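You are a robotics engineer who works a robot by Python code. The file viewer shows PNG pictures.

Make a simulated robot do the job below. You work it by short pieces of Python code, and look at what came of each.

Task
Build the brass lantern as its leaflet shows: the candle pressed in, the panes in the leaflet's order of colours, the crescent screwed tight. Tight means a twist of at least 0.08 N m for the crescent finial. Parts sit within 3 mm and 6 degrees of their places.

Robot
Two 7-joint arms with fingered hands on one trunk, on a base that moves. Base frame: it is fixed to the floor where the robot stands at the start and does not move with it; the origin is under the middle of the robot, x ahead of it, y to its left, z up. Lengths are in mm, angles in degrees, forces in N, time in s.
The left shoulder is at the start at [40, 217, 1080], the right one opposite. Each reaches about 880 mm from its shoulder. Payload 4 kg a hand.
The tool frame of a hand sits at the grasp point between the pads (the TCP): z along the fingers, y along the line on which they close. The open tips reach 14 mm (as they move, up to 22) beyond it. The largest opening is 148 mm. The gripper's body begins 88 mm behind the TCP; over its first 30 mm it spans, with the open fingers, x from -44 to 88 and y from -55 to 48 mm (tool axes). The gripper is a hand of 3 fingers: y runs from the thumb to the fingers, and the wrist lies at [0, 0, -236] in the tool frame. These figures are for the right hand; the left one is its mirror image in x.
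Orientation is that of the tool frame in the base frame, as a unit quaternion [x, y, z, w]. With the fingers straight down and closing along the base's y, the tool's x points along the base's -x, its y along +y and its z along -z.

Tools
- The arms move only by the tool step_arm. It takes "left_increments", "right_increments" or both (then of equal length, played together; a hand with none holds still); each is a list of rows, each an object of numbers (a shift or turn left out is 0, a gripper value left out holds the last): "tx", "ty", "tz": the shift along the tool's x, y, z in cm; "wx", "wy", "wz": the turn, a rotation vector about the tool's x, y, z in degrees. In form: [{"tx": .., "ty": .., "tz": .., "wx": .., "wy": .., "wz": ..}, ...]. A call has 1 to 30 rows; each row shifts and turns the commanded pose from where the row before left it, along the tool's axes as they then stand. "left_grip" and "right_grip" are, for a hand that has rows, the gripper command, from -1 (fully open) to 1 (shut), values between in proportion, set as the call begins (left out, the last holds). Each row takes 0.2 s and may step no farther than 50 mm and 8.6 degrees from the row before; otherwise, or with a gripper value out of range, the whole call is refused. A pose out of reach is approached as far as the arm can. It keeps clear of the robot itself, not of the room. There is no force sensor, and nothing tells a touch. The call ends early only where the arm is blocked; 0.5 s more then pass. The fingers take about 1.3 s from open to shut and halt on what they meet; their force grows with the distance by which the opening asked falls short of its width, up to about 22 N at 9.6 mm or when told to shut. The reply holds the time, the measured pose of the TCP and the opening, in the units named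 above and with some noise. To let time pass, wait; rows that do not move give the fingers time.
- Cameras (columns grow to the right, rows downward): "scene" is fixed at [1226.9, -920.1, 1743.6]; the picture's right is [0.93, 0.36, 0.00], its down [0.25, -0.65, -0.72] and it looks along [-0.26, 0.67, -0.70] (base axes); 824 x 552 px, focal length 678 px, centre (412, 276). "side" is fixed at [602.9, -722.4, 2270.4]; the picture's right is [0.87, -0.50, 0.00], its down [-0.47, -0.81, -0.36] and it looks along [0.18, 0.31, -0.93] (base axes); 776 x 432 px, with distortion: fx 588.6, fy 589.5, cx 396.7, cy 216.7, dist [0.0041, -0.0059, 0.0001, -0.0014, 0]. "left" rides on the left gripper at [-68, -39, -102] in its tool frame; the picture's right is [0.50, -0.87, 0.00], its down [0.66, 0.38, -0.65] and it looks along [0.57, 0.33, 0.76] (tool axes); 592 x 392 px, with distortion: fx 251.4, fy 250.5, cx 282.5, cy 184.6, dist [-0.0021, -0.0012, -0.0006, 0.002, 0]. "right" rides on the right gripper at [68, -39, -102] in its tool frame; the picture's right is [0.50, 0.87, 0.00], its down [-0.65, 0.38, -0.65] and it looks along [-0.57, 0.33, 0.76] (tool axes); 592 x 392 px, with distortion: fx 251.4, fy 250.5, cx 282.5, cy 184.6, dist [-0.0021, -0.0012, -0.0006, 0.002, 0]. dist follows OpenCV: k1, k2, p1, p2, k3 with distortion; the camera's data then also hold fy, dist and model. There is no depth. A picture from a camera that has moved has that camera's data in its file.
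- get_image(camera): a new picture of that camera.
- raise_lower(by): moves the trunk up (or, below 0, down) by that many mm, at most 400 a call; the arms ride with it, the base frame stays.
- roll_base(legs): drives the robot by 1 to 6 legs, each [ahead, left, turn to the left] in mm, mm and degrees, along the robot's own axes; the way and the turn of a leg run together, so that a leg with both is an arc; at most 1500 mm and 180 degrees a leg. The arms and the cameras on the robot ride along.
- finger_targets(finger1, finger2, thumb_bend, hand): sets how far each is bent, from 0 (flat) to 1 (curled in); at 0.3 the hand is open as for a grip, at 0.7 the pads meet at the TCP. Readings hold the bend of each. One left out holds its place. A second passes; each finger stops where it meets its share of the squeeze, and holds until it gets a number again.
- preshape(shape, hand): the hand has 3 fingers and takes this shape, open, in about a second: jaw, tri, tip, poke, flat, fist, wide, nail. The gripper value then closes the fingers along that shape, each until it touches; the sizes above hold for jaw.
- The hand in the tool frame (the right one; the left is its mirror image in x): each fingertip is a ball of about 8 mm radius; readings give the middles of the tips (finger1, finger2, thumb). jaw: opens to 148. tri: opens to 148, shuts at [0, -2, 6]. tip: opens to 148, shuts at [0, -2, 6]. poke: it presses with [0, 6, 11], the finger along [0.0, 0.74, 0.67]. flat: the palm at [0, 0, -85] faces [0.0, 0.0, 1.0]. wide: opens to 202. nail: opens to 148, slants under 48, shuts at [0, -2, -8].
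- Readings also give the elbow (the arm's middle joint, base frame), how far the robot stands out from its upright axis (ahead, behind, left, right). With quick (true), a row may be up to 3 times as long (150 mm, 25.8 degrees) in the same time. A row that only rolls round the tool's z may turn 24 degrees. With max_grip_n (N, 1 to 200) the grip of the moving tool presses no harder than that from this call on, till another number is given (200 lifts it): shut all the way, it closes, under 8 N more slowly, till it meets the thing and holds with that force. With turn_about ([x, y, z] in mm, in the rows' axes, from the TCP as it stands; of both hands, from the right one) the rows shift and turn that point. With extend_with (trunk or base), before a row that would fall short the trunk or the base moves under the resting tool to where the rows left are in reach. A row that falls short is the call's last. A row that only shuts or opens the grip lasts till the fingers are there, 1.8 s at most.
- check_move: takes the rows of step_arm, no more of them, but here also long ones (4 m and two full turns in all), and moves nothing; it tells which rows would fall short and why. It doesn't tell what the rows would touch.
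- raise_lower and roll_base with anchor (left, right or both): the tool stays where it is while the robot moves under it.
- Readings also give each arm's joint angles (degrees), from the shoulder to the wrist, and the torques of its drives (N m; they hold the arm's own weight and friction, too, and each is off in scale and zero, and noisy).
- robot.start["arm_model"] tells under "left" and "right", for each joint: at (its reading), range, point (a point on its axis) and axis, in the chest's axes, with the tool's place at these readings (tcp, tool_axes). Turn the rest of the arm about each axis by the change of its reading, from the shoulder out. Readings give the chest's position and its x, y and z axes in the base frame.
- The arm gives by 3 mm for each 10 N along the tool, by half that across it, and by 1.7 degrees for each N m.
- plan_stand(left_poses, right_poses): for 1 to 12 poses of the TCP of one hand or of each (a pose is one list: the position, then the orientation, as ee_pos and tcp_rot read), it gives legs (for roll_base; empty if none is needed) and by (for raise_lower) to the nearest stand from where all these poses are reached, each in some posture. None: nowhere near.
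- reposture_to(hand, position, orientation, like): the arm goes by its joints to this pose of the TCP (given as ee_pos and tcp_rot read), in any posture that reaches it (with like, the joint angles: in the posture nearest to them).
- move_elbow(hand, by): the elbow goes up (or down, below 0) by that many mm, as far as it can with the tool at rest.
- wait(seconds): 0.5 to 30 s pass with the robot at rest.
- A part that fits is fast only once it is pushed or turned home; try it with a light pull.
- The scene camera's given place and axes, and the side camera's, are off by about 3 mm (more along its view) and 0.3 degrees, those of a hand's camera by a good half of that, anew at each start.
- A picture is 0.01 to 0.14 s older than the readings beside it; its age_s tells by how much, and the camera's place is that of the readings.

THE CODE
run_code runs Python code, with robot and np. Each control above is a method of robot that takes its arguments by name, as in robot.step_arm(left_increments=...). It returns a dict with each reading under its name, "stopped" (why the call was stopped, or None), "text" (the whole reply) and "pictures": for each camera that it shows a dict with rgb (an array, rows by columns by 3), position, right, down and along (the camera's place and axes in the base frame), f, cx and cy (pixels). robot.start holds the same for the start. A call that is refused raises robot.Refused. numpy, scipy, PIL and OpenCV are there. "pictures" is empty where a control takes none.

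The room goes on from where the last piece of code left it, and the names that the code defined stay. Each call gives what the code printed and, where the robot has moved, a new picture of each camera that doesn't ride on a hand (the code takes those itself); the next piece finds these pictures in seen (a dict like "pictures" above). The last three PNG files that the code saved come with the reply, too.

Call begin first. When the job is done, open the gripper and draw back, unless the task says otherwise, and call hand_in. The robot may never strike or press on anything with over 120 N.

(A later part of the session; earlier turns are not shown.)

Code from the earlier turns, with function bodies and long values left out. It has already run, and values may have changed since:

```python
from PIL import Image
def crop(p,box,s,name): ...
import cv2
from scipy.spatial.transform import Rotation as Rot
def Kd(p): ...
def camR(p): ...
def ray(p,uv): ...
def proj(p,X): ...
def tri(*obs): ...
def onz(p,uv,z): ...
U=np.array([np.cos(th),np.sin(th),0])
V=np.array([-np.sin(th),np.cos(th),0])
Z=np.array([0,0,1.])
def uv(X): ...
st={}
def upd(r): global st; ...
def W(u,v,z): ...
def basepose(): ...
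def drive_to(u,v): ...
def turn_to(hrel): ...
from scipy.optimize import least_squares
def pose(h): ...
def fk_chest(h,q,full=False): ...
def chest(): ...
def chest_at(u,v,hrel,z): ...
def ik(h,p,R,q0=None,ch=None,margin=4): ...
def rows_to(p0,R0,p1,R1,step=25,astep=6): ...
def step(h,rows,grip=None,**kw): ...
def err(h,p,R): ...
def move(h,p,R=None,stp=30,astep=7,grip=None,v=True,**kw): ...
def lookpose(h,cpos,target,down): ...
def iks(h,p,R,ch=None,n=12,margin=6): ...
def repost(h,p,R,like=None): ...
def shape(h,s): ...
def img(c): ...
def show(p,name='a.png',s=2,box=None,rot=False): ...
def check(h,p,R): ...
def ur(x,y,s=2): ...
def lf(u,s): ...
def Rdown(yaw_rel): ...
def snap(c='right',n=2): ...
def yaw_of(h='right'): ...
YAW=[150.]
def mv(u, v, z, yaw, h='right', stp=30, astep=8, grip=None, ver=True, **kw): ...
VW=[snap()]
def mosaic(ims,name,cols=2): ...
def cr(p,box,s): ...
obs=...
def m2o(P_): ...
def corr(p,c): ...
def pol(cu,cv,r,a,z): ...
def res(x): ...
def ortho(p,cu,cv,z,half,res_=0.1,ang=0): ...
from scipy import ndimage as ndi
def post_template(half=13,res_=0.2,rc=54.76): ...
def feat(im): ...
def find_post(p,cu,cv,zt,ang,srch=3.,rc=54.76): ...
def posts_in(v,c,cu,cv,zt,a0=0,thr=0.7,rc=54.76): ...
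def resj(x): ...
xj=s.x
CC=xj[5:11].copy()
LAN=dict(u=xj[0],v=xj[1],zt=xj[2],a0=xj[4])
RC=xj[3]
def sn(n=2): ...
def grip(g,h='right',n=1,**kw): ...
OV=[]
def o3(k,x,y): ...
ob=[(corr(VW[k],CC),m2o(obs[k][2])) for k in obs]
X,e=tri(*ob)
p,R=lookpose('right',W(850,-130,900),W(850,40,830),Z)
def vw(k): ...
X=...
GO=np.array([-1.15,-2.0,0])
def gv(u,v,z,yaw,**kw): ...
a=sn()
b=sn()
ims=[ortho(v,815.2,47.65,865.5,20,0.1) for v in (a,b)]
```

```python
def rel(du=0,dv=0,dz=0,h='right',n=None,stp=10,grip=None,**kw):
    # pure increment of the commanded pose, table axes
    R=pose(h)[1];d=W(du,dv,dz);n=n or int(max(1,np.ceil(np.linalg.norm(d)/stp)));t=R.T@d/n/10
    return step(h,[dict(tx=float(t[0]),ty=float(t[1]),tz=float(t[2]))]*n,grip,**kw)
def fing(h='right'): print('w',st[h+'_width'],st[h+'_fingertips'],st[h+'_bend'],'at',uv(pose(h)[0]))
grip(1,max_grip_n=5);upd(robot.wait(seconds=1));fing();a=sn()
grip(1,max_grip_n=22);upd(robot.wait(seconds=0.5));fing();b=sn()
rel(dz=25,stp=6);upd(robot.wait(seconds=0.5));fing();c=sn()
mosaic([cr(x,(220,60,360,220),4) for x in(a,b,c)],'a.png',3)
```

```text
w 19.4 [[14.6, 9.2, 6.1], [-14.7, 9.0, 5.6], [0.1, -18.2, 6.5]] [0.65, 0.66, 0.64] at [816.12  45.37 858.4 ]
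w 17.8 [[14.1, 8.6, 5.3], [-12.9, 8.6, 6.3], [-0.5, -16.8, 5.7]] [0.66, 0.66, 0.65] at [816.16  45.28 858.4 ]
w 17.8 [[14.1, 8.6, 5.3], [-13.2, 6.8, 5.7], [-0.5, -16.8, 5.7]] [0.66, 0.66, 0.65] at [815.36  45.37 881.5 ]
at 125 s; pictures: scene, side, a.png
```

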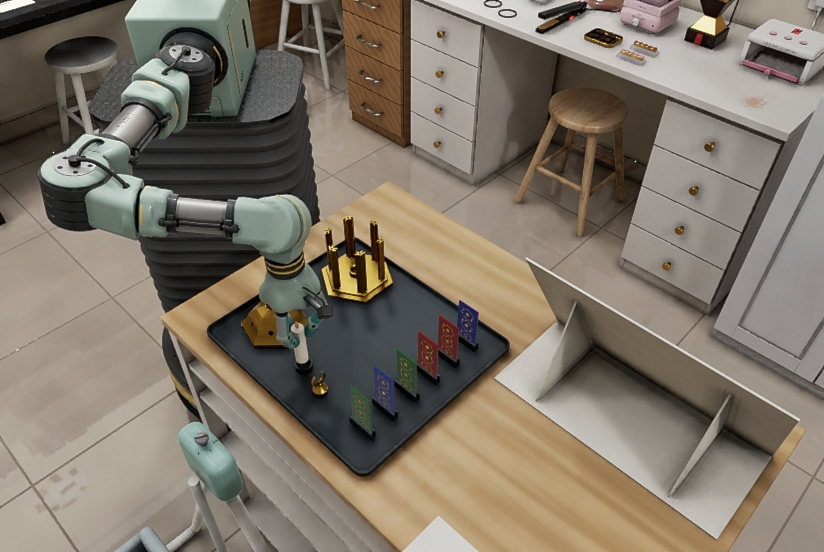

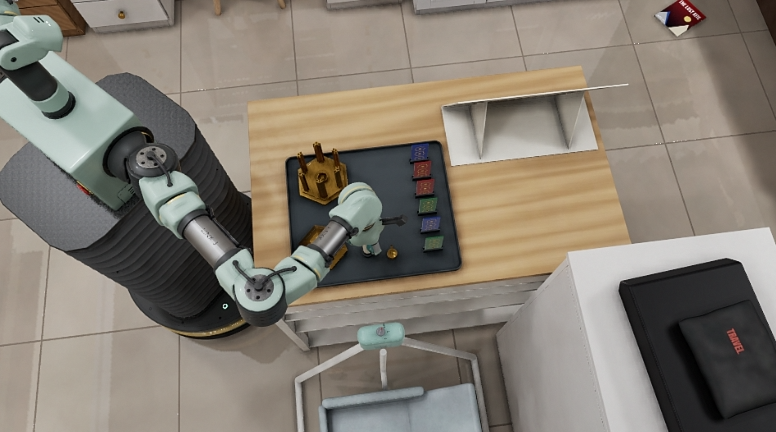

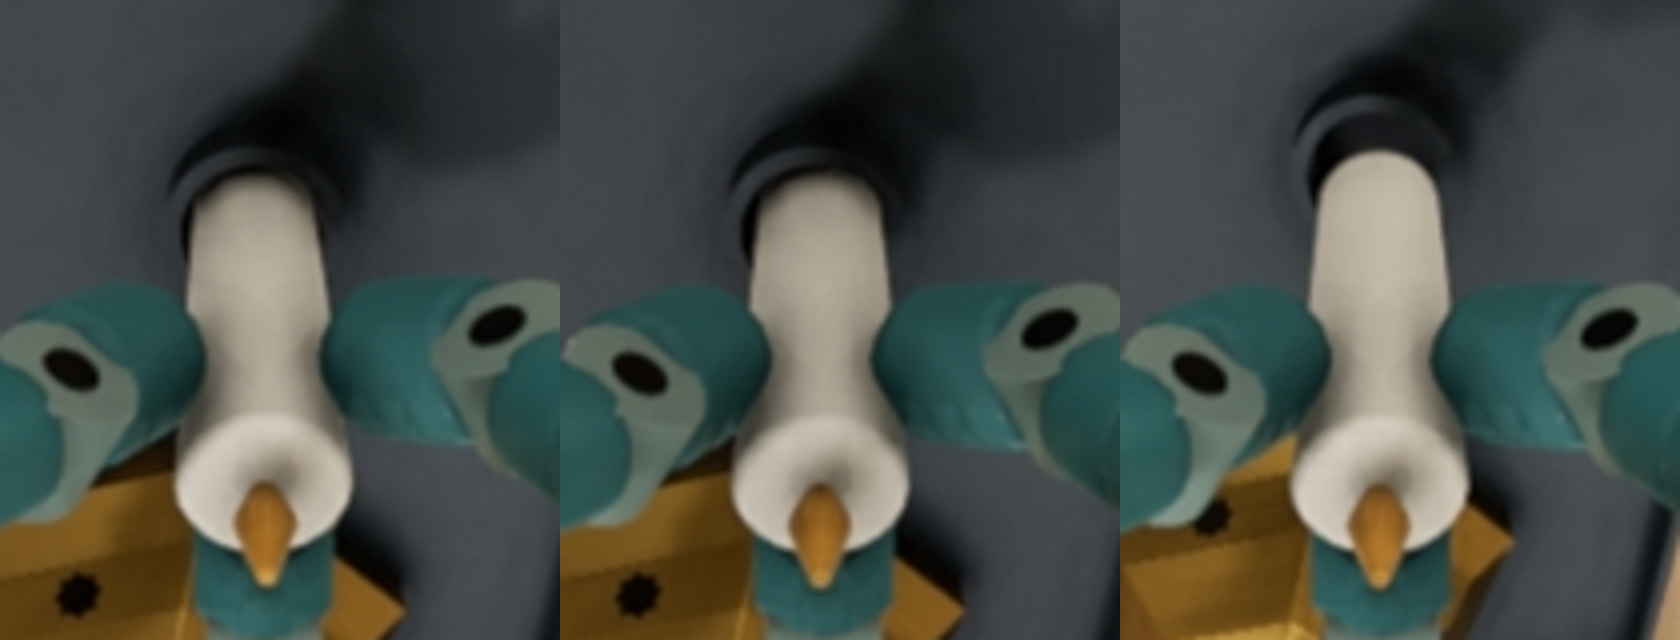

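```python
def toolpose(v):
    # tool pose consistent with the (corrected) camera pose of view v
    R=camR(v)@Rot.from_rotvec(np.radians(CC[3:])).as_matrix().T
    pos=np.array(v['position'])-R@CC[:3]
    Rt=R@MC[1].T;return pos-Rt@MC[0],Rt
# nominal mount averaged over all views
MC=(np.mean([v['tR'].T@(v['position']-v['tp']) for v in VW],0),Rot.from_matrix([v['tR'].T@camR(v) for v in VW]).mean().as_matrix());print(MC)
def intool(v):
    q=dict(v);Rc=MC[1]@Rot.from_rotvec(np.radians(CC[3:])).as_matrix();q['position']=MC[0]+MC[1]@CC[:3];q['right'],q['down'],q['along']=Rc.T;return q
def samp(im,px):return ndi.map_coordinates(im,[px[...,1]-0.5,px[...,0]-0.5],order=1,mode='nearest')
def edge_fit(g,px,nrm,L=3.,sign=-1):
    ts=np.arange(-L,L+.01,0.25);pr=samp(g,px[:,None]+ts[None,:,None]*nrm[:,None]);d=np.gradient(pr,axis=1)*sign
    d=ndi.gaussian_filter1d(d,2,axis=1);k=d.argmax(1);k=np.clip(k,1,len(ts)-2);i=np.arange(len(k))
    a,b,c_=d[i,k-1],d[i,k],d[i,k+1];off=np.clip(0.5*(a-c_)/np.minimum(a-2*b+c_,-1e-6),-1,1)
    return px+(ts[k]+off*0.25)[:,None]*nrm,b
rel(dz=118,stp=20);upd(robot.wait(seconds=0.5));c2=sn()
ct=intool(c)
def cand_pts(x,ct,r=11):
    T,B=x[:3],x[3:6];ax=(B-T)/np.linalg.norm(B-T);e1=np.array(ct['position'])-T;e1-=ax*(e1@ax);D_=np.linalg.norm(e1);e1/=D_;e2=np.cross(ax,e1)
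    ph=np.arccos(r/D_);out=[];inn=[]
    for a in np.linspace(-ph,ph,15)[1:-1]:d=np.cos(a)*e1+np.sin(a)*e2;out.append(B+r*d);inn.append(B+r*d*0.9-ax*0.5)
    for sg in(-1,1):
        d=np.cos(ph)*e1+sg*np.sin(ph)*e2
        for t in np.linspace(0.5,0.95,8):out.append(T+(B-T)*t+r*d);inn.append(T+(B-T)*t+r*d*0.9)
    for a in np.r_[np.linspace(ph,2.6,7),-np.linspace(ph,2.6,7),np.linspace(-0.9,0.9,7)]:d=np.cos(a)*e1+np.sin(a)*e2;out.append(T+r*d);inn.append(T+r*d*0.9)
    o=proj(ct,out);n=o-proj(ct,inn);return o,n/np.linalg.norm(n,axis=1)[:,None]
def fit_candle(v,x,L=None):
    ct=intool(v);g=v['rgb'].astype(float).mean(2)
    for it in range(4):
        o,n=cand_pts(x,ct);e,w=edge_fit(g,o,n,4 if it<2 else 2)
        s=least_squares(lambda y:np.r_[((cand_pts(y,ct)[0]-e)*n).sum(1),0 if L is None else (np.linalg.norm(y[3:]-y[:3])-L)*2],x,loss='soft_l1',f_scale=0.3);x=s.x
    return x,np.sqrt(np.mean(s.fun**2))
for v in(c,c2):
    xc,e=fit_candle(v,np.array([-1.1,-2,-7,-1.1,-2,73.]));print(xc,e,np.linalg.norm(xc[3:]-xc[:3]))
def draw(v,pts,box,s,col=(255,0,0),im=None):
    im=np.array(cr(v,box,s)) if im is None else im
    for p_ in pts:cv2.circle(im,(int((p_[0]-box[0])*s),int((p_[1]-box[1])*s)),1,col,-1)
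    return im
Image.fromarray(draw(c2,cand_pts(xc,ct)[0],(220,60,360,220),6)).save('a.png')
```

```text
(array([  67.63,  -38.82, -102.22]), array([[ 0.5 , -0.66, -0.57],
       [ 0.87,  0.38,  0.33],
       [-0.  , -0.65,  0.76]]))
[ 0.27 -1.12 -9.13 -0.07 -0.48 71.7 ] 0.2758350009513943 80.83517474403146
[ 0.37 -1.2  -9.16  0.31 -0.72 70.74] 0.44106043409022916 79.90212755942177
at 127 s; pictures: scene, side, a.png
```

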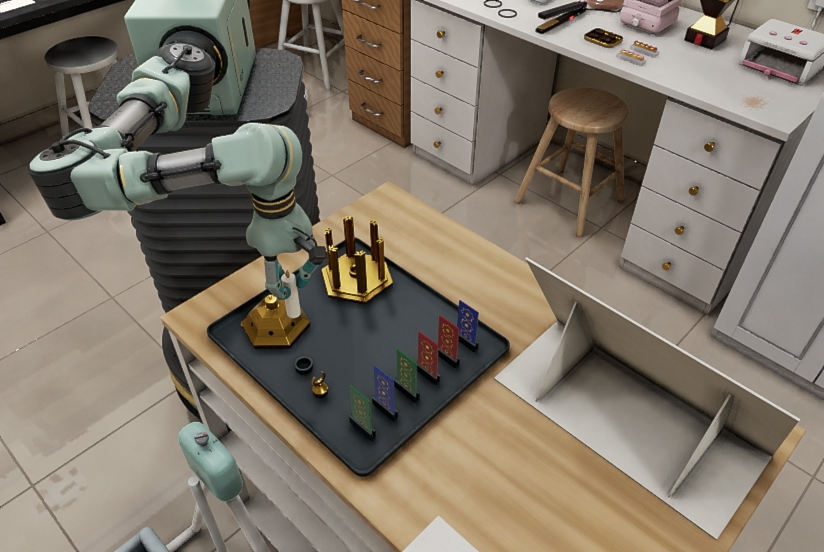

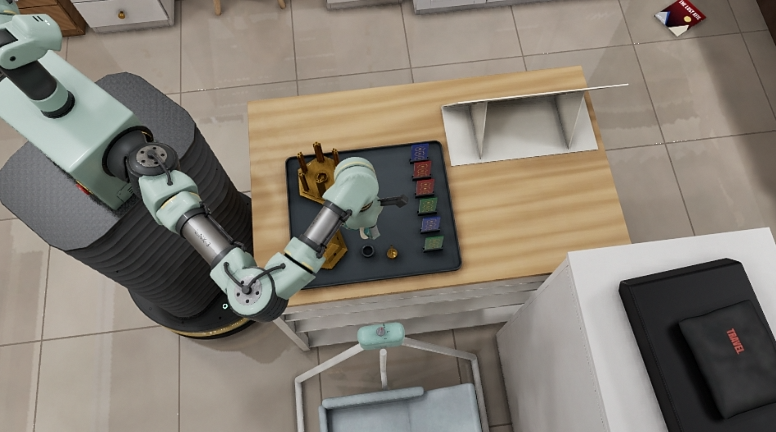

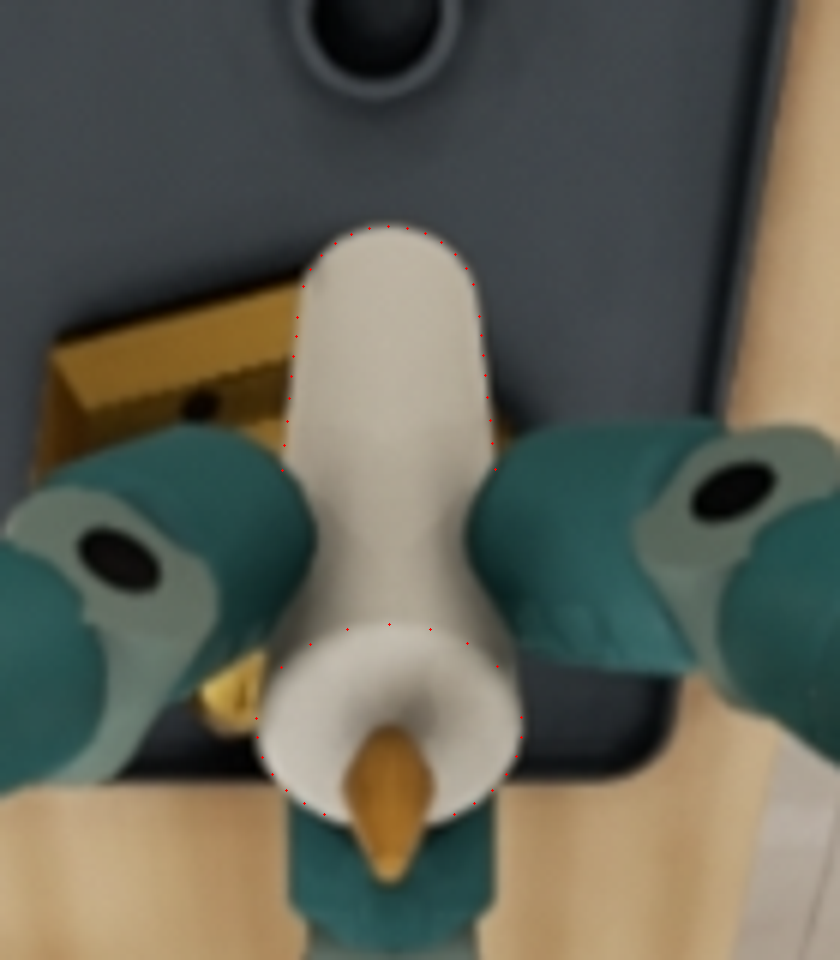

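```python
print(np.array([v['tR'].T@(v['position']-v['tp']) for v in VW]).std(0),np.degrees(np.array([(Rot.from_matrix(MC[1]).inv()*Rot.from_matrix(v['tR'].T@camR(v))).as_rotvec() for v in VW]).std(0)))
def refine(v,thr=0.7,ver=False,extra=None):
    # camera pose of view v refined against the lantern's post tops (v already has CC)
    o=posts_in(v,np.zeros(6),LAN['u'],LAN['v'],LAN['zt'],LAN['a0'],thr,RC)
    keep=o
    for it in range(3):
        def f(c):
            p=corr(v,c);return np.r_[np.concatenate([(proj(p,pol(LAN['u'],LAN['v'],RC,a_+LAN['a0'],LAN['zt']))[0]-px)/0.15 for a_,px,sc,X in keep]),c[:3]/1.5,c[3:]/0.15]
        s=least_squares(f,np.zeros(6));r=np.linalg.norm(s.fun[:-6].reshape(-1,2),axis=1)*0.15
        if r.max()<0.5 or len(keep)<=3:break
        keep=[k for i,k in enumerate(keep) if i!=r.argmax()]
    if ver:print('posts',[k[0] for k in keep],'res',r,'corr',s.x)
    return corr(v,s.x)
def vis(ver=False):
    upd(robot.wait(seconds=0.5));v=refine(sn(),ver=ver);return v,*toolpose(v)
mv(714.5,267,1000,240)
mv(714.5,267,950,240)
cum=np.zeros(3)
for d in [(0,0,0),(1,0,0),(1,0,0),(-1,0,0),(-1,0,0),(0,1,0),(0,1,0),(0,-2,0),(0,0,-2),(0,0,2)]:
    if any(d):rel(*d)
    cum+=d;v,tp,tR=vis()
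    print(cum,'vis',uv(tp)-cum,'read',uv(pose('right')[0])-cum,'tilt vis',uv(np.degrees(Rot.from_matrix(tR@Rdown(240).T).as_rotvec())),'read',-uv(err('right',tp,Rdown(240))[1]))
show(v,'a.png',3.5,(130,0,440,290))
```

```text
[1.01 1.14 0.84] [0.1  0.07 0.09]
at [ 715.18  267.69 1001.3 ] err [-0.68 -0.69 -1.3 ] [-0.11  0.01  0.03] q [  75.   74.  -54.  128. -135.  141.  -15.] w 17.8
at [715.26 266.74 949.5 ] err [-0.76  0.26  0.5 ] [-0.13 -0.22  0.03] q [  64.   75.  -52.  130. -134.  130.   -9.] w 17.4
[0. 0. 0.] vis [714.97 267.5  948.83] read [715.35 266.78 949.4 ] tilt vis [-0.06  0.11  0.1 ] read [0.01 0.23 0.12]
[1. 0. 0.] vis [715.07 268.13 948.6 ] read [715.64 266.57 949.  ] tilt vis [-0.07  0.21  0.1 ] read [0.01 0.11 0.12]
[2. 0. 0.] vis [714.98 267.45 948.71] read [714.86 266.56 947.6 ] tilt vis [-0.08  0.13  0.09] read [0.01 0.23 0.12]
[1. 0. 0.] vis [715.34 267.27 948.93] read [715.18 266.37 949.6 ] tilt vis [-0.1   0.23  0.08] read [0.01 0.23 0.12]
[0. 0. 0.] vis [714.71 267.72 948.96] read [715.17 267.46 950.3 ] tilt vis [-0.05  0.13  0.1 ] read [0.01 0.23 0.12]
[0. 1. 0.] vis [715.1  267.54 948.97] read [716.26 267.47 950.1 ] tilt vis [-0.1   0.13  0.12] read [0.01 0.23 0.12]
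[0. 2. 0.] vis [715.42 267.74 948.71] read [716.15 266.97 949.3 ] tilt vis [-0.07  0.14  0.09] read [0.01 0.11 0.12]
[0. 0. 0.] vis [715.5  267.58 948.68] read [715.92 267.24 947.9 ] tilt vis [-0.02  0.16  0.05] read [0.01 0.23 0.12]
[ 0.  0. -2.] vis [715.68 267.79 949.13] read [715.82 267.2  948.7 ] tilt vis [-0.04  0.2   0.1 ] read [0.01 0.23 0.12]
[0. 0. 0.] vis [715.18 268.32 948.81] read [716.15 267.45 949.3 ] tilt vis [0.01 0.07 0.09] read [0.01 0.23 0.12]
at 142 s; pictures: scene, side, a.png
```

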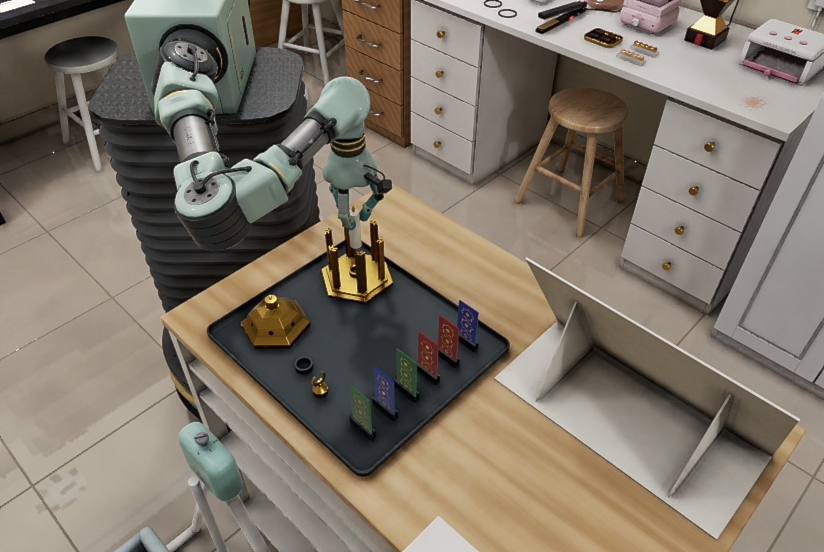

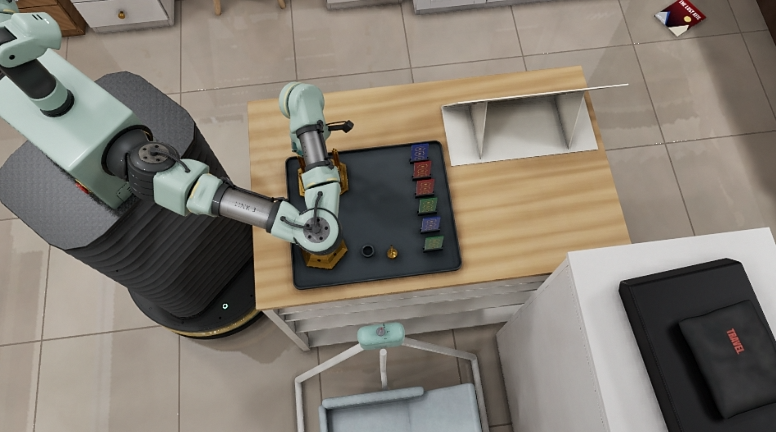

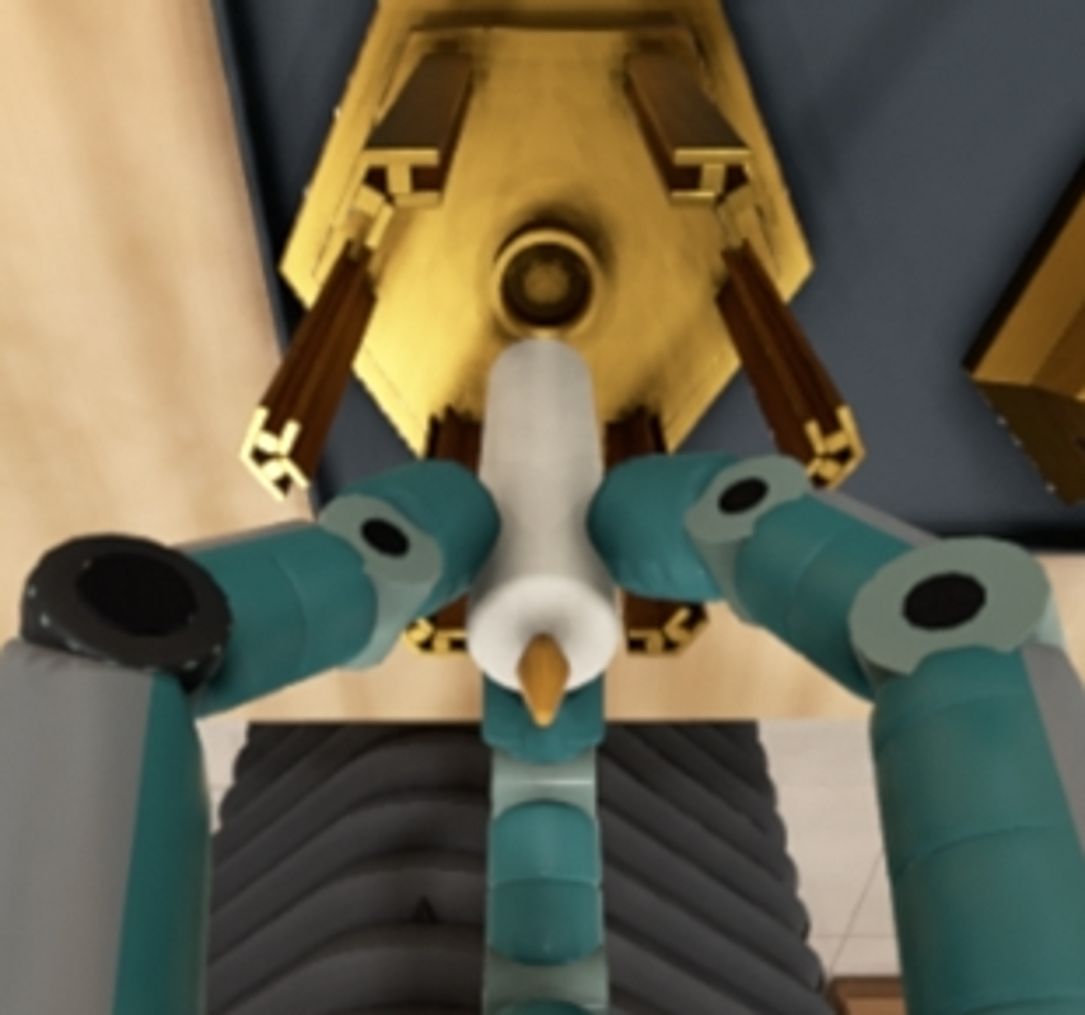

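```python
CMD={'right':[W(715.25,267.65,948.85),Rot.from_rotvec(np.radians(W(-0.04,0.17,0.1))).as_matrix()@Rdown(240)],'left':list(pose('left'))}
def step(h,rows,grip=None,**kw):
    for i in range(0,len(rows),30):
        ch=rows[i:i+30];a={h+'_increments':ch}
        if grip is not None:a[h+'_grip']=float(grip)
        r=upd(robot.step_arm(**a,**kw))
        p,R=CMD[h]
        for w in ch:
            p=p+R@np.array([w.get('tx',0),w.get('ty',0),w.get('tz',0)])*10;R=R@Rot.from_rotvec(np.radians([w.get('wx',0),w.get('wy',0),w.get('wz',0)])).as_matrix()
        CMD[h]=[p,R]
        if r.get('stopped'):print(r['text'][:400]);break
    return r
def dev(h='right'):
    p,R=pose(h);return uv(p-CMD[h][0]),uv(np.degrees(Rot.from_matrix(R@CMD[h][1].T).as_rotvec()))
def rep(h='right'):
    d=dev(h);print(h[0],'cmd',uv(CMD[h][0]),'dev',*d,'q',np.array(st[h+'_joint angles']).round(),'elb z',st[h+'_elbow'][2],'w',st[h+'_width'])
def go(h,p,R=None,stp=30,astep=8,grip=None,ver=True,**kw):
    p0,R0=CMD[h];r=step(h,rows_to(p0,R0,np.array(p,float),R0 if R is None else R,stp,astep),grip,**kw)
    if ver:rep(h)
    return r
def mv(u,v,z,yaw,h='right',stp=30,astep=8,grip=None,ver=True,**kw):
    p0,R0=CMD[h];y0=np.degrees(np.arctan2(R0[:,1]@V,R0[:,1]@U));y0+=360*round((YAW[0]-y0)/360);p1=W(u,v,z)
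    k=int(max(1,np.ceil(abs(yaw-y0)/120)));rows=[];pa,Ra=p0,R0
    for i in range(1,k+1):
        pb=p0+(p1-p0)*i/k;Rb=Rdown(y0+(yaw-y0)*i/k);rows+=rows_to(pa,Ra,pb,Rb,stp,astep);pa,Ra=pb,Rb
    r=step(h,rows,grip,**kw);YAW[0]=yaw
    if ver:rep(h)
    return r
def rel(du=0,dv=0,dz=0,h='right',stp=10,grip=None,ver=False,**kw): return go(h,CMD[h][0]+W(du,dv,dz),None,stp,grip=grip,ver=ver,**kw)
def camfrom(v,p,R):
    q=dict(v);t=intool(v);q['position']=p+R@t['position'];q['right'],q['down'],q['along']=(R@camR(t)).T;return q
def sn(n=2): return camfrom(snap('right',n),*CMD['right'])
print(st['right_elbow'])
upd(robot.move_elbow(hand='right',by=70));rep()
CB=np.array([-0.6,-0.5,73.])
t=W(LAN['u'],LAN['v'],0)-Rdown(240)@CB;t=uv(t)
mv(t[0],t[1],940,240)
v,tp,tR=vis(True);print('bottom',uv(tp+tR@CB),uv(tp-CMD['right'][0]))
mv(t[0],t[1],915,240,stp=8)
v1,tp,tR=vis(True);print('bottom',uv(tp+tR@CB),uv(tp-CMD['right'][0]))
show(v1,'a.png',3.5,(110,0,460,290))
```

```text
[661.0, -288.8, 1122.2]
r cmd [715.25 267.65 948.85] dev [ 0.93 -0.52  0.25] [ 0.05 -0.06  0.02] q [ 111.   77. -108.  130. -119.  109.    2.] elb z 1185.1 w 17.4
r cmd [714.42 266.35 940.  ] dev [ 1.33 -0.49  1.3 ] [0.01 0.23 0.12] q [ 110.   78. -108.  130. -120.  108.    3.] elb z 1180.8 w 17.4
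posts [30, 90, 150, 210, 270] res [0.12 0.12 0.02 0.17 0.15] corr [-0.66  0.88  0.14  0.08  0.07 -0.01]
bottom [713.65 267.53 867.36] [-0.6   0.5   0.36]
r cmd [714.42 266.35 915.  ] dev [ 0.51 -0.62  0.8 ] [0.01 0.23 0.07] q [ 106.   78. -109.  130. -122.  103.    5.] elb z 1174.2 w 17.4
posts [150, 210] res [0.03 0.03] corr [-0.18  0.56 -0.17 -0.02 -0.    0.04]
bottom [713.78 267.23 842.52] [-0.35  0.18  0.52]
at 148 s; pictures: scene, side, a.png
```

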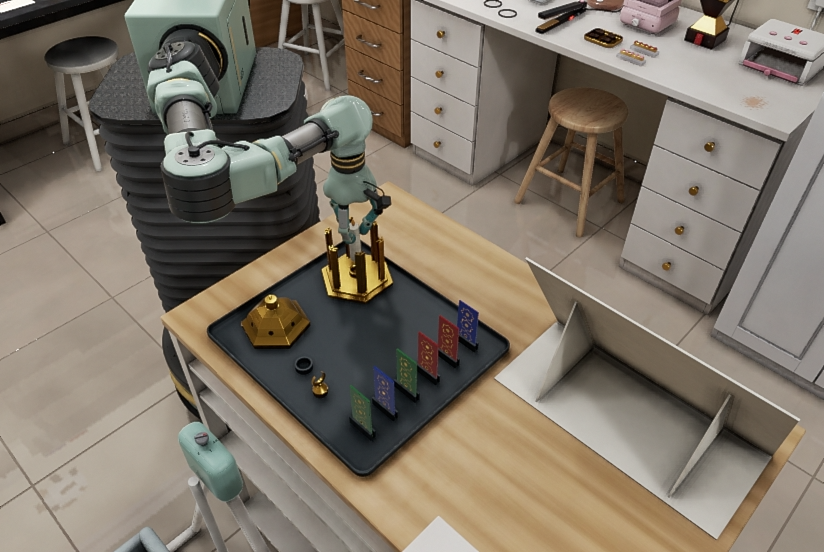

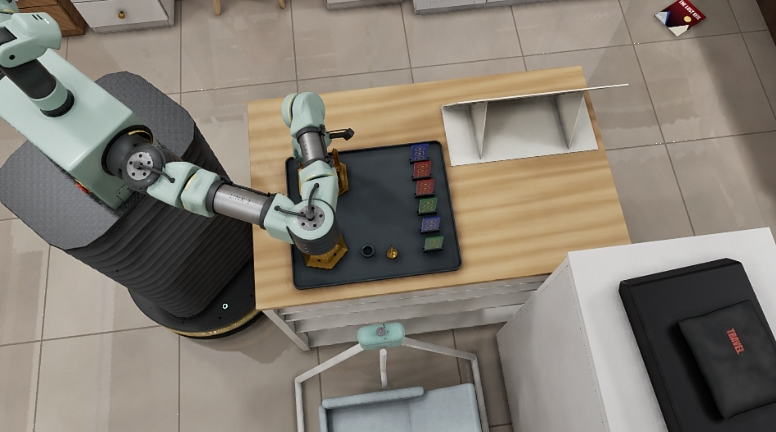

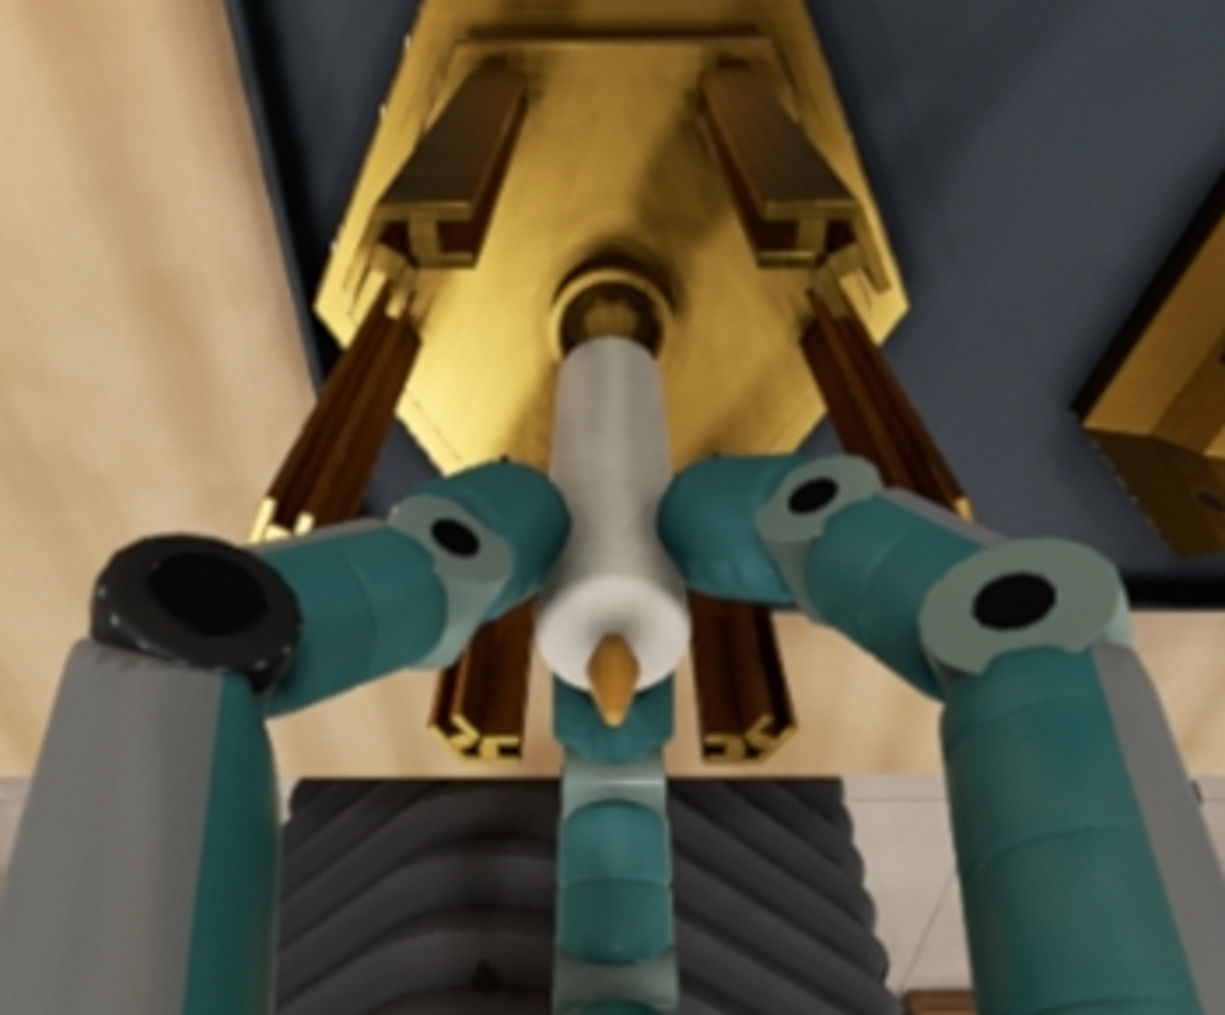

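```python
def circ(cu,cv,z,r,n=40):return np.array([pol(cu,cv,r,a,z) for a in np.linspace(0,360,n,endpoint=False)])
rel(0.4,-0.3,-27,stp=5,ver=True)
v1,tp,tR=vis(True);print('bottom',uv(tp+tR@CB),uv(tp-CMD['right'][0]),st['right_joint torques'])
box=(245,60,325,140)
i1=draw(v1,proj(v1,circ(LAN['u'],LAN['v'],812,15.5)),box,7)
rel(0,0,-6,stp=2,ver=True)
v2,tp,tR=vis(True);print('bottom',uv(tp+tR@CB),uv(tp-CMD['right'][0]),st['right_joint torques'])
i2=draw(v2,proj(v2,circ(LAN['u'],LAN['v'],812,15.5)),box,7)
mosaic([Image.fromarray(i1),Image.fromarray(i2),cr(v1,(215,70,355,210),4),cr(v2,(215,70,355,210),4)],'a.png')
```

```text
r cmd [714.82 266.05 888.  ] dev [ 0.76 -0.04  0.8 ] [0.01 0.23 0.12] q [ 102.   78. -110.  130. -123.   98.    7.] elb z 1164.8 w 17.4
posts [150, 210] res [0.06 0.06] corr [ 0.22  0.15 -1.24 -0.01  0.03  0.08]
bottom [715.21 266.4  816.06] [ 0.67 -0.29  1.06] [10.4, -0.23, 5.5, 0.35, -0.05, -0.05, -0.13]
r cmd [714.82 266.05 882.  ] dev [ 0.38 -0.42  0.4 ] [0.01 0.23 0.12] q [ 101.   77. -110.  130. -124.   97.    8.] elb z 1163.7 w 17.5
posts [150, 210] res [0.03 0.03] corr [ 0.03  0.43 -0.89 -0.02  0.01  0.05]
bottom [714.75 266.66 809.98] [ 0.22 -0.06  0.98] [9.64, -0.19, 4.92, -0.4, -0.25, -0.07, -0.19]
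at 152 s; pictures: scene, side, a.png
```

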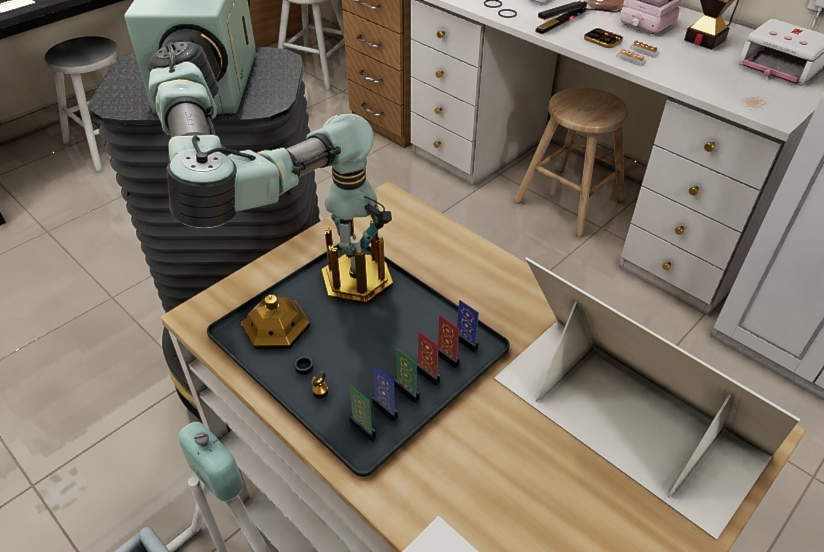

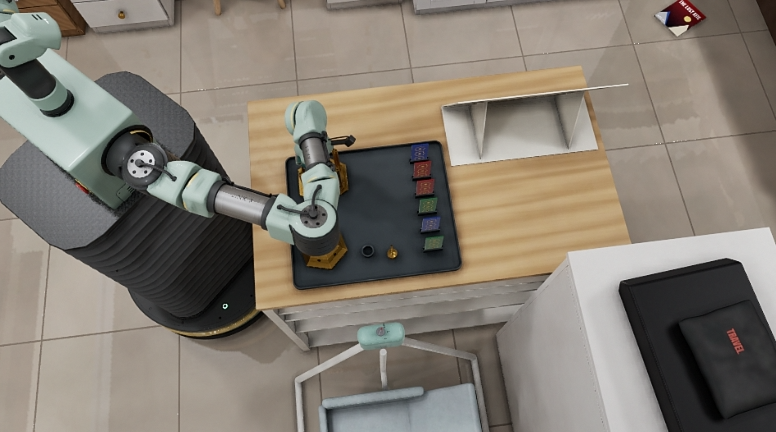

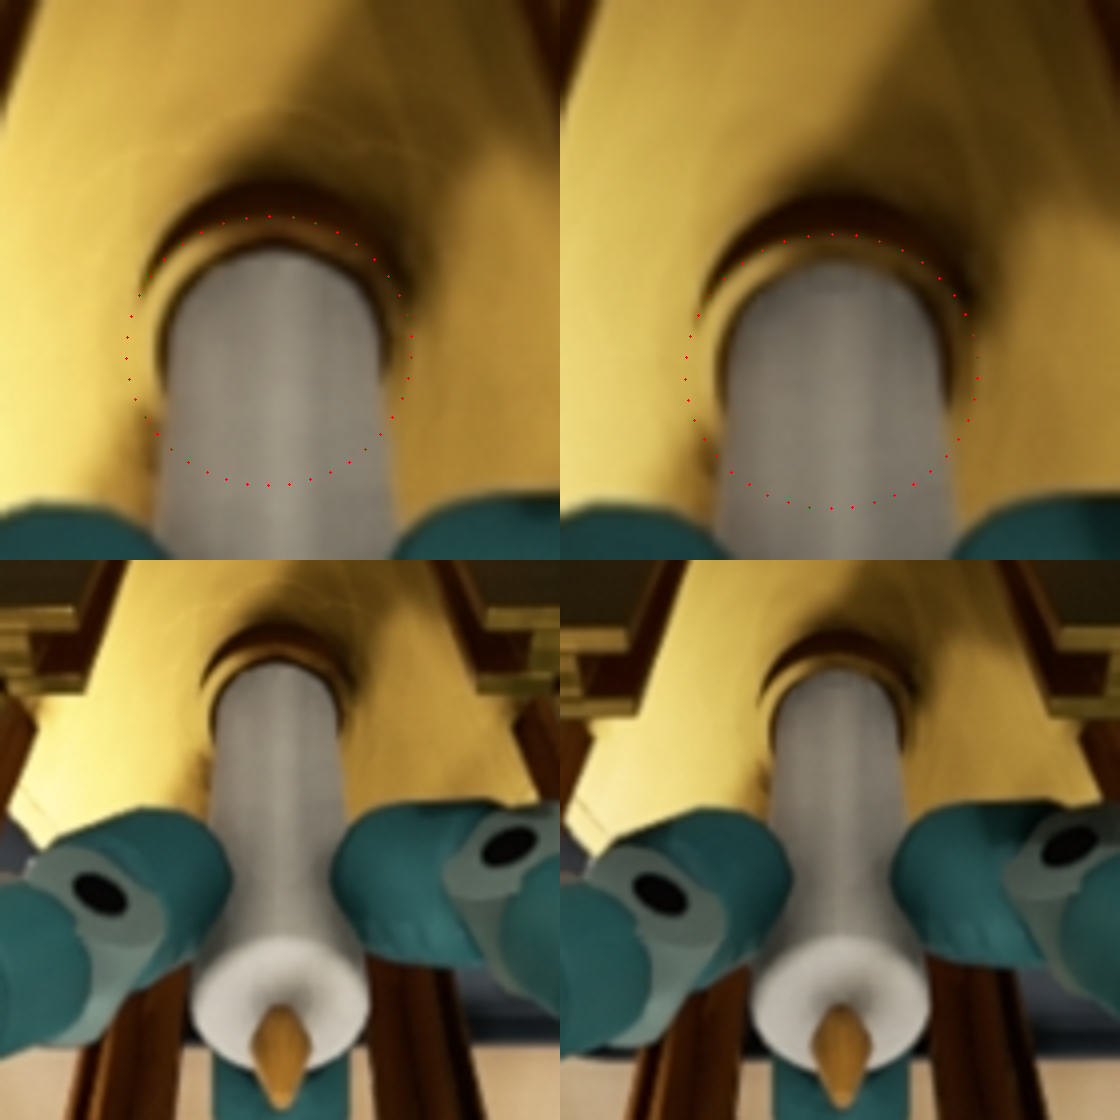

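```python
def jac(h):
    q=np.array(st[h+'_joint angles'],float);c,C=chest();p0,R0=fk_chest(h,q);J=np.zeros((6,7))
    for i in range(7):
        d=q.copy();d[i]+=0.1;p1,R1=fk_chest(h,d);J[:3,i]=C@(p1-p0)/1000/np.radians(0.1);J[3:,i]=C@Rot.from_matrix(R1@R0.T).as_rotvec()/np.radians(0.1)
    return J
def torq(h='right',n=2):
    o=[]
    for i in range(n):upd(robot.wait(seconds=0.5));o.append(st[h+'_joint torques'])
    return np.mean(o,0)
def force(t,t0,h='right'):
    J=jac(h)[:3];w=1/np.array([.4,.4,.3,.3,.1,.1,.1]);return -uv(np.linalg.lstsq(J.T*w[:,None],(t-t0)*w,rcond=None)[0])
def top_fit(v,x):
    ct=intool(v);g=v['rgb'].astype(float).mean(2)
    for it in range(4):
        def pts(y):
            o,n=cand_pts(np.r_[y,y+np.array([0,0,80.])],ct);return o[29:],n[29:]
        o,n=pts(x);e,w=edge_fit(g,o,n,4 if it<2 else 2)
        x=least_squares(lambda y:np.r_[((pts(y)[0]-e)*n).sum(1),(y[:2]-[0.3,-1.15])*2],x,loss='soft_l1',f_scale=0.3).x
    return x
T0=torq();xt=top_fit(v2,np.array([0.3,-1.1,-9.]));print(xt)
for k in range(6):
    rel(0,0.08,-2,stp=1);t=torq();v,tp,tR=vis();xt=top_fit(v,xt)
    print('cmd z',CMD['right'][0][2].round(1),'vis',uv(tp-CMD['right'][0]),'read',dev()[0],'F',force(t,T0),'top',xt,'top z',(tp+tR@xt)[2].round(1),st['right_width'])
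    if force(t,T0)[2]>14 or xt[2]<-11.5:break
show(v,'a.png',4,(185,50,385,230))
```

```text
[ 0.36 -1.01 -9.27]
cmd z 880.0 vis [-0.24 -0.46  0.29] read [ 1.31 -2.17 -0.9 ] F [ 0.04  0.62 -1.88] top [ 0.49 -0.62 -9.04] top z 889.3 18.2
cmd z 878.0 vis [ 0.24 -0.5   0.25] read [ 0.34 -2.02 -1.  ] F [-0.32  0.55 -1.83] top [ 0.5  -0.69 -9.02] top z 887.3 18.2
cmd z 876.0 vis [ 0.23 -0.86  0.29] read [ 1.15 -1.2   0.3 ] F [-0.38  0.88 -1.29] top [ 0.54 -0.64 -9.04] top z 885.3 18.2
cmd z 874.0 vis [ 0.49 -0.7  -0.92] read [ 0.97 -1.36 -0.7 ] F [-1.29  0.66 -3.  ] top [ 0.53 -0.94 -9.25] top z 882.3 18.1
cmd z 872.0 vis [-0.49 -0.44  0.7 ] read [ 0.14 -1.03  1.6 ] F [-0.83  0.65  0.26] top [ 0.34 -0.92 -9.63] top z 882.3 18.0
cmd z 870.0 vis [-0.67 -0.46  2.24] read [ 0.01 -1.06  3.3 ] F [-1.34  0.72  6.33] top [  0.28  -0.96 -10.07] top z 882.3 18.6
at 167 s; pictures: scene, side, a.png
```

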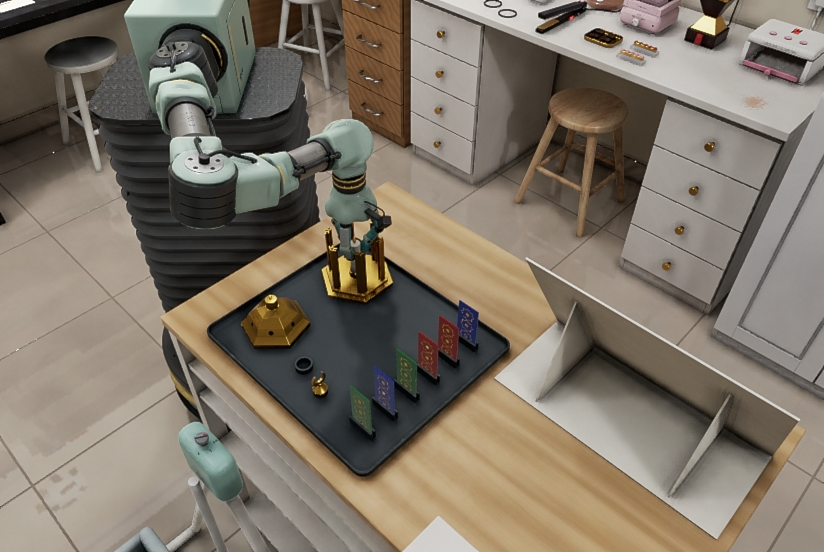

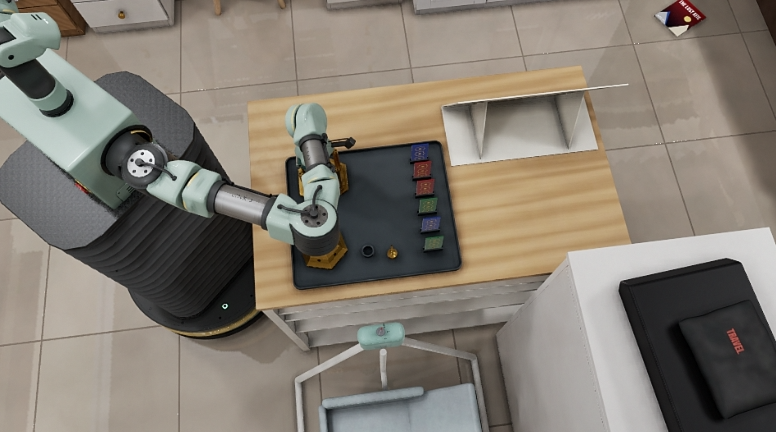

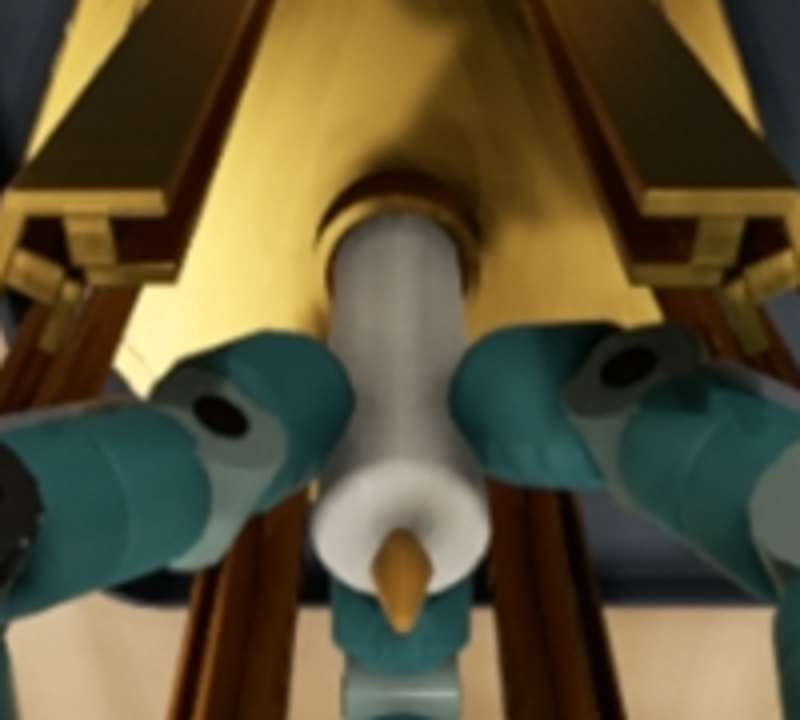

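```python
def mon():
    global xt,v
    t=torq();v,tp,tR=vis();xt=top_fit(v,xt);F=force(t,T0)
    print('cmd z',CMD['right'][0][2].round(1),'vis',uv(tp-CMD['right'][0]),'read',dev()[0],'F',F,'top',xt,'top z',(tp+tR@xt)[2].round(1),st['right_width']);return F
for k in range(3):
    rel(0,0,-1.5,stp=1);F=mon()
    if F[2]>16 or xt[2]<-12.5:break
print('back')
z=CMD['right'][0][2]
rel(0,0,872.5-z,stp=2);mon()
rel(0,0,1,stp=1);mon()
```

```text
cmd z 868.5 vis [-0.95 -0.26  3.45] read [-0.98 -1.05  2.6 ] F [-1.2  -0.34  9.2 ] top [  0.26  -0.84 -10.29] top z 882.2 18.9
Traceback (most recent call last):
  File "code30", line 4, in mon
    t=torq();v,tp,tR=vis();xt=top_fit(v,xt);F=force(t,T0)
                     ~~~^^
  File "code26", line 16, in vis
    upd(robot.wait(seconds=0.5));v=refine(sn(),ver=ver);return v,*toolpose(v)
                                   ~~~~~~^^^^^^^^^^^^^^
  File "code26", line 10, in refine
    s=least_squares(f,np.zeros(6));r=np.linalg.norm(s.fun[:-6].reshape(-1,2),axis=1)*0.15
  File "code26", line 9, in f
    p=corr(v,c);return np.r_[np.concatenate([(proj(p,pol(LAN['u'],LAN['v'],RC,a_+LAN['a0'],LAN['zt']))[0]-px)/0.15 for a_,px,sc,X in keep]),c[:3]/1.5,c[3:]/0.15]
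                             ~~~~~~~~~~~~~~^^^^^^^^^^^^^^^^^^^^^^^^^^^^^^^^^^^^^^^^^^^^^^^^^^^^^^^^^^^^^^^^^^^^^^^^^^^^^^^^^^^^^^^^^^^^^^^^
ValueError: need at least one array to concatenate
at 171 s; pictures: scene, side
```

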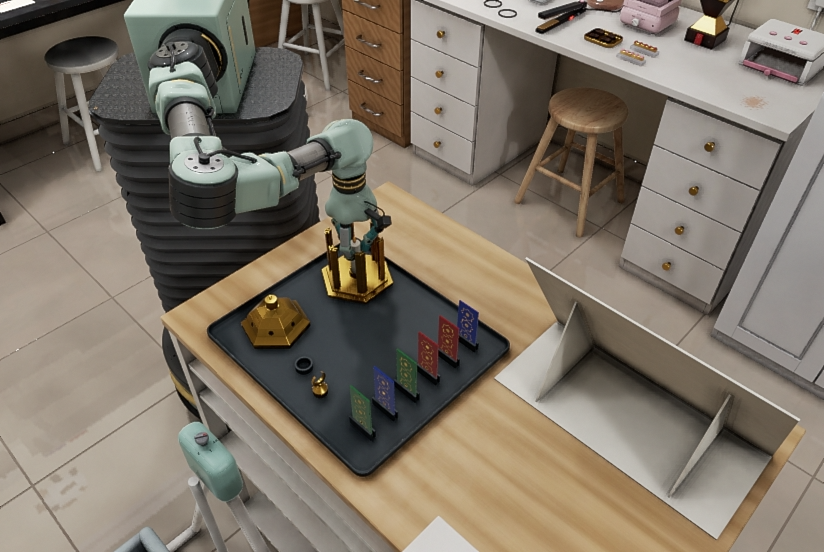

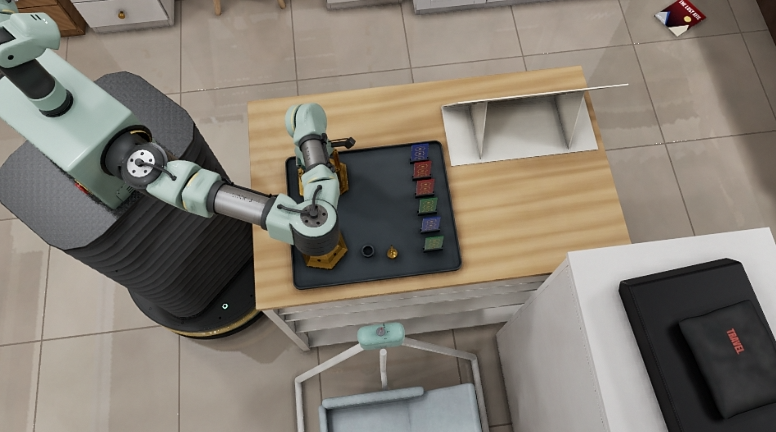

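```python
_refine=refine
def refine(v,thr=0.7,ver=False):
    try:return _refine(v,thr,ver)
    except ValueError:
        print('no posts');return v
def vis(ver=False,n=2):
    upd(robot.wait(seconds=0.5));v=sn(n);d=dev()[0]
    if np.linalg.norm(d)>2.5:v=camfrom(v,pose('right')[0],CMD['right'][1])
    v=refine(v,ver=ver);return v,*toolpose(v)
mon()
z=CMD['right'][0][2]
rel(0,0,872-z,stp=2);mon()
rel(0,0,1,stp=1);mon()
rel(0,0,1,stp=1);mon()
```

```text
cmd z 867.0 vis [-0.97 -0.28  4.9 ] read [-1.01 -0.96  4.  ] F [-1.32 -0.6  11.78] top [  0.3   -0.85 -10.41] top z 882.3 18.9
cmd z 872.0 vis [-1.   -0.36  0.38] read [-1.07 -1.09 -0.6 ] F [-0.29  0.24  2.58] top [ 0.3  -0.92 -9.88] top z 882.3 18.5
cmd z 873.0 vis [-0.89 -0.61 -0.43] read [-0.95 -1.36 -1.4 ] F [-1.59  2.17 -0.15] top [ 0.28 -1.13 -9.8 ] top z 882.4 18.5
cmd z 874.0 vis [-0.84 -0.4  -1.31] read [-0.92 -0.16 -0.7 ] F [-1.94  0.62 -3.26] top [ 0.3  -0.98 -9.65] top z 882.3 18.5
at 179 s; pictures: scene, side
```

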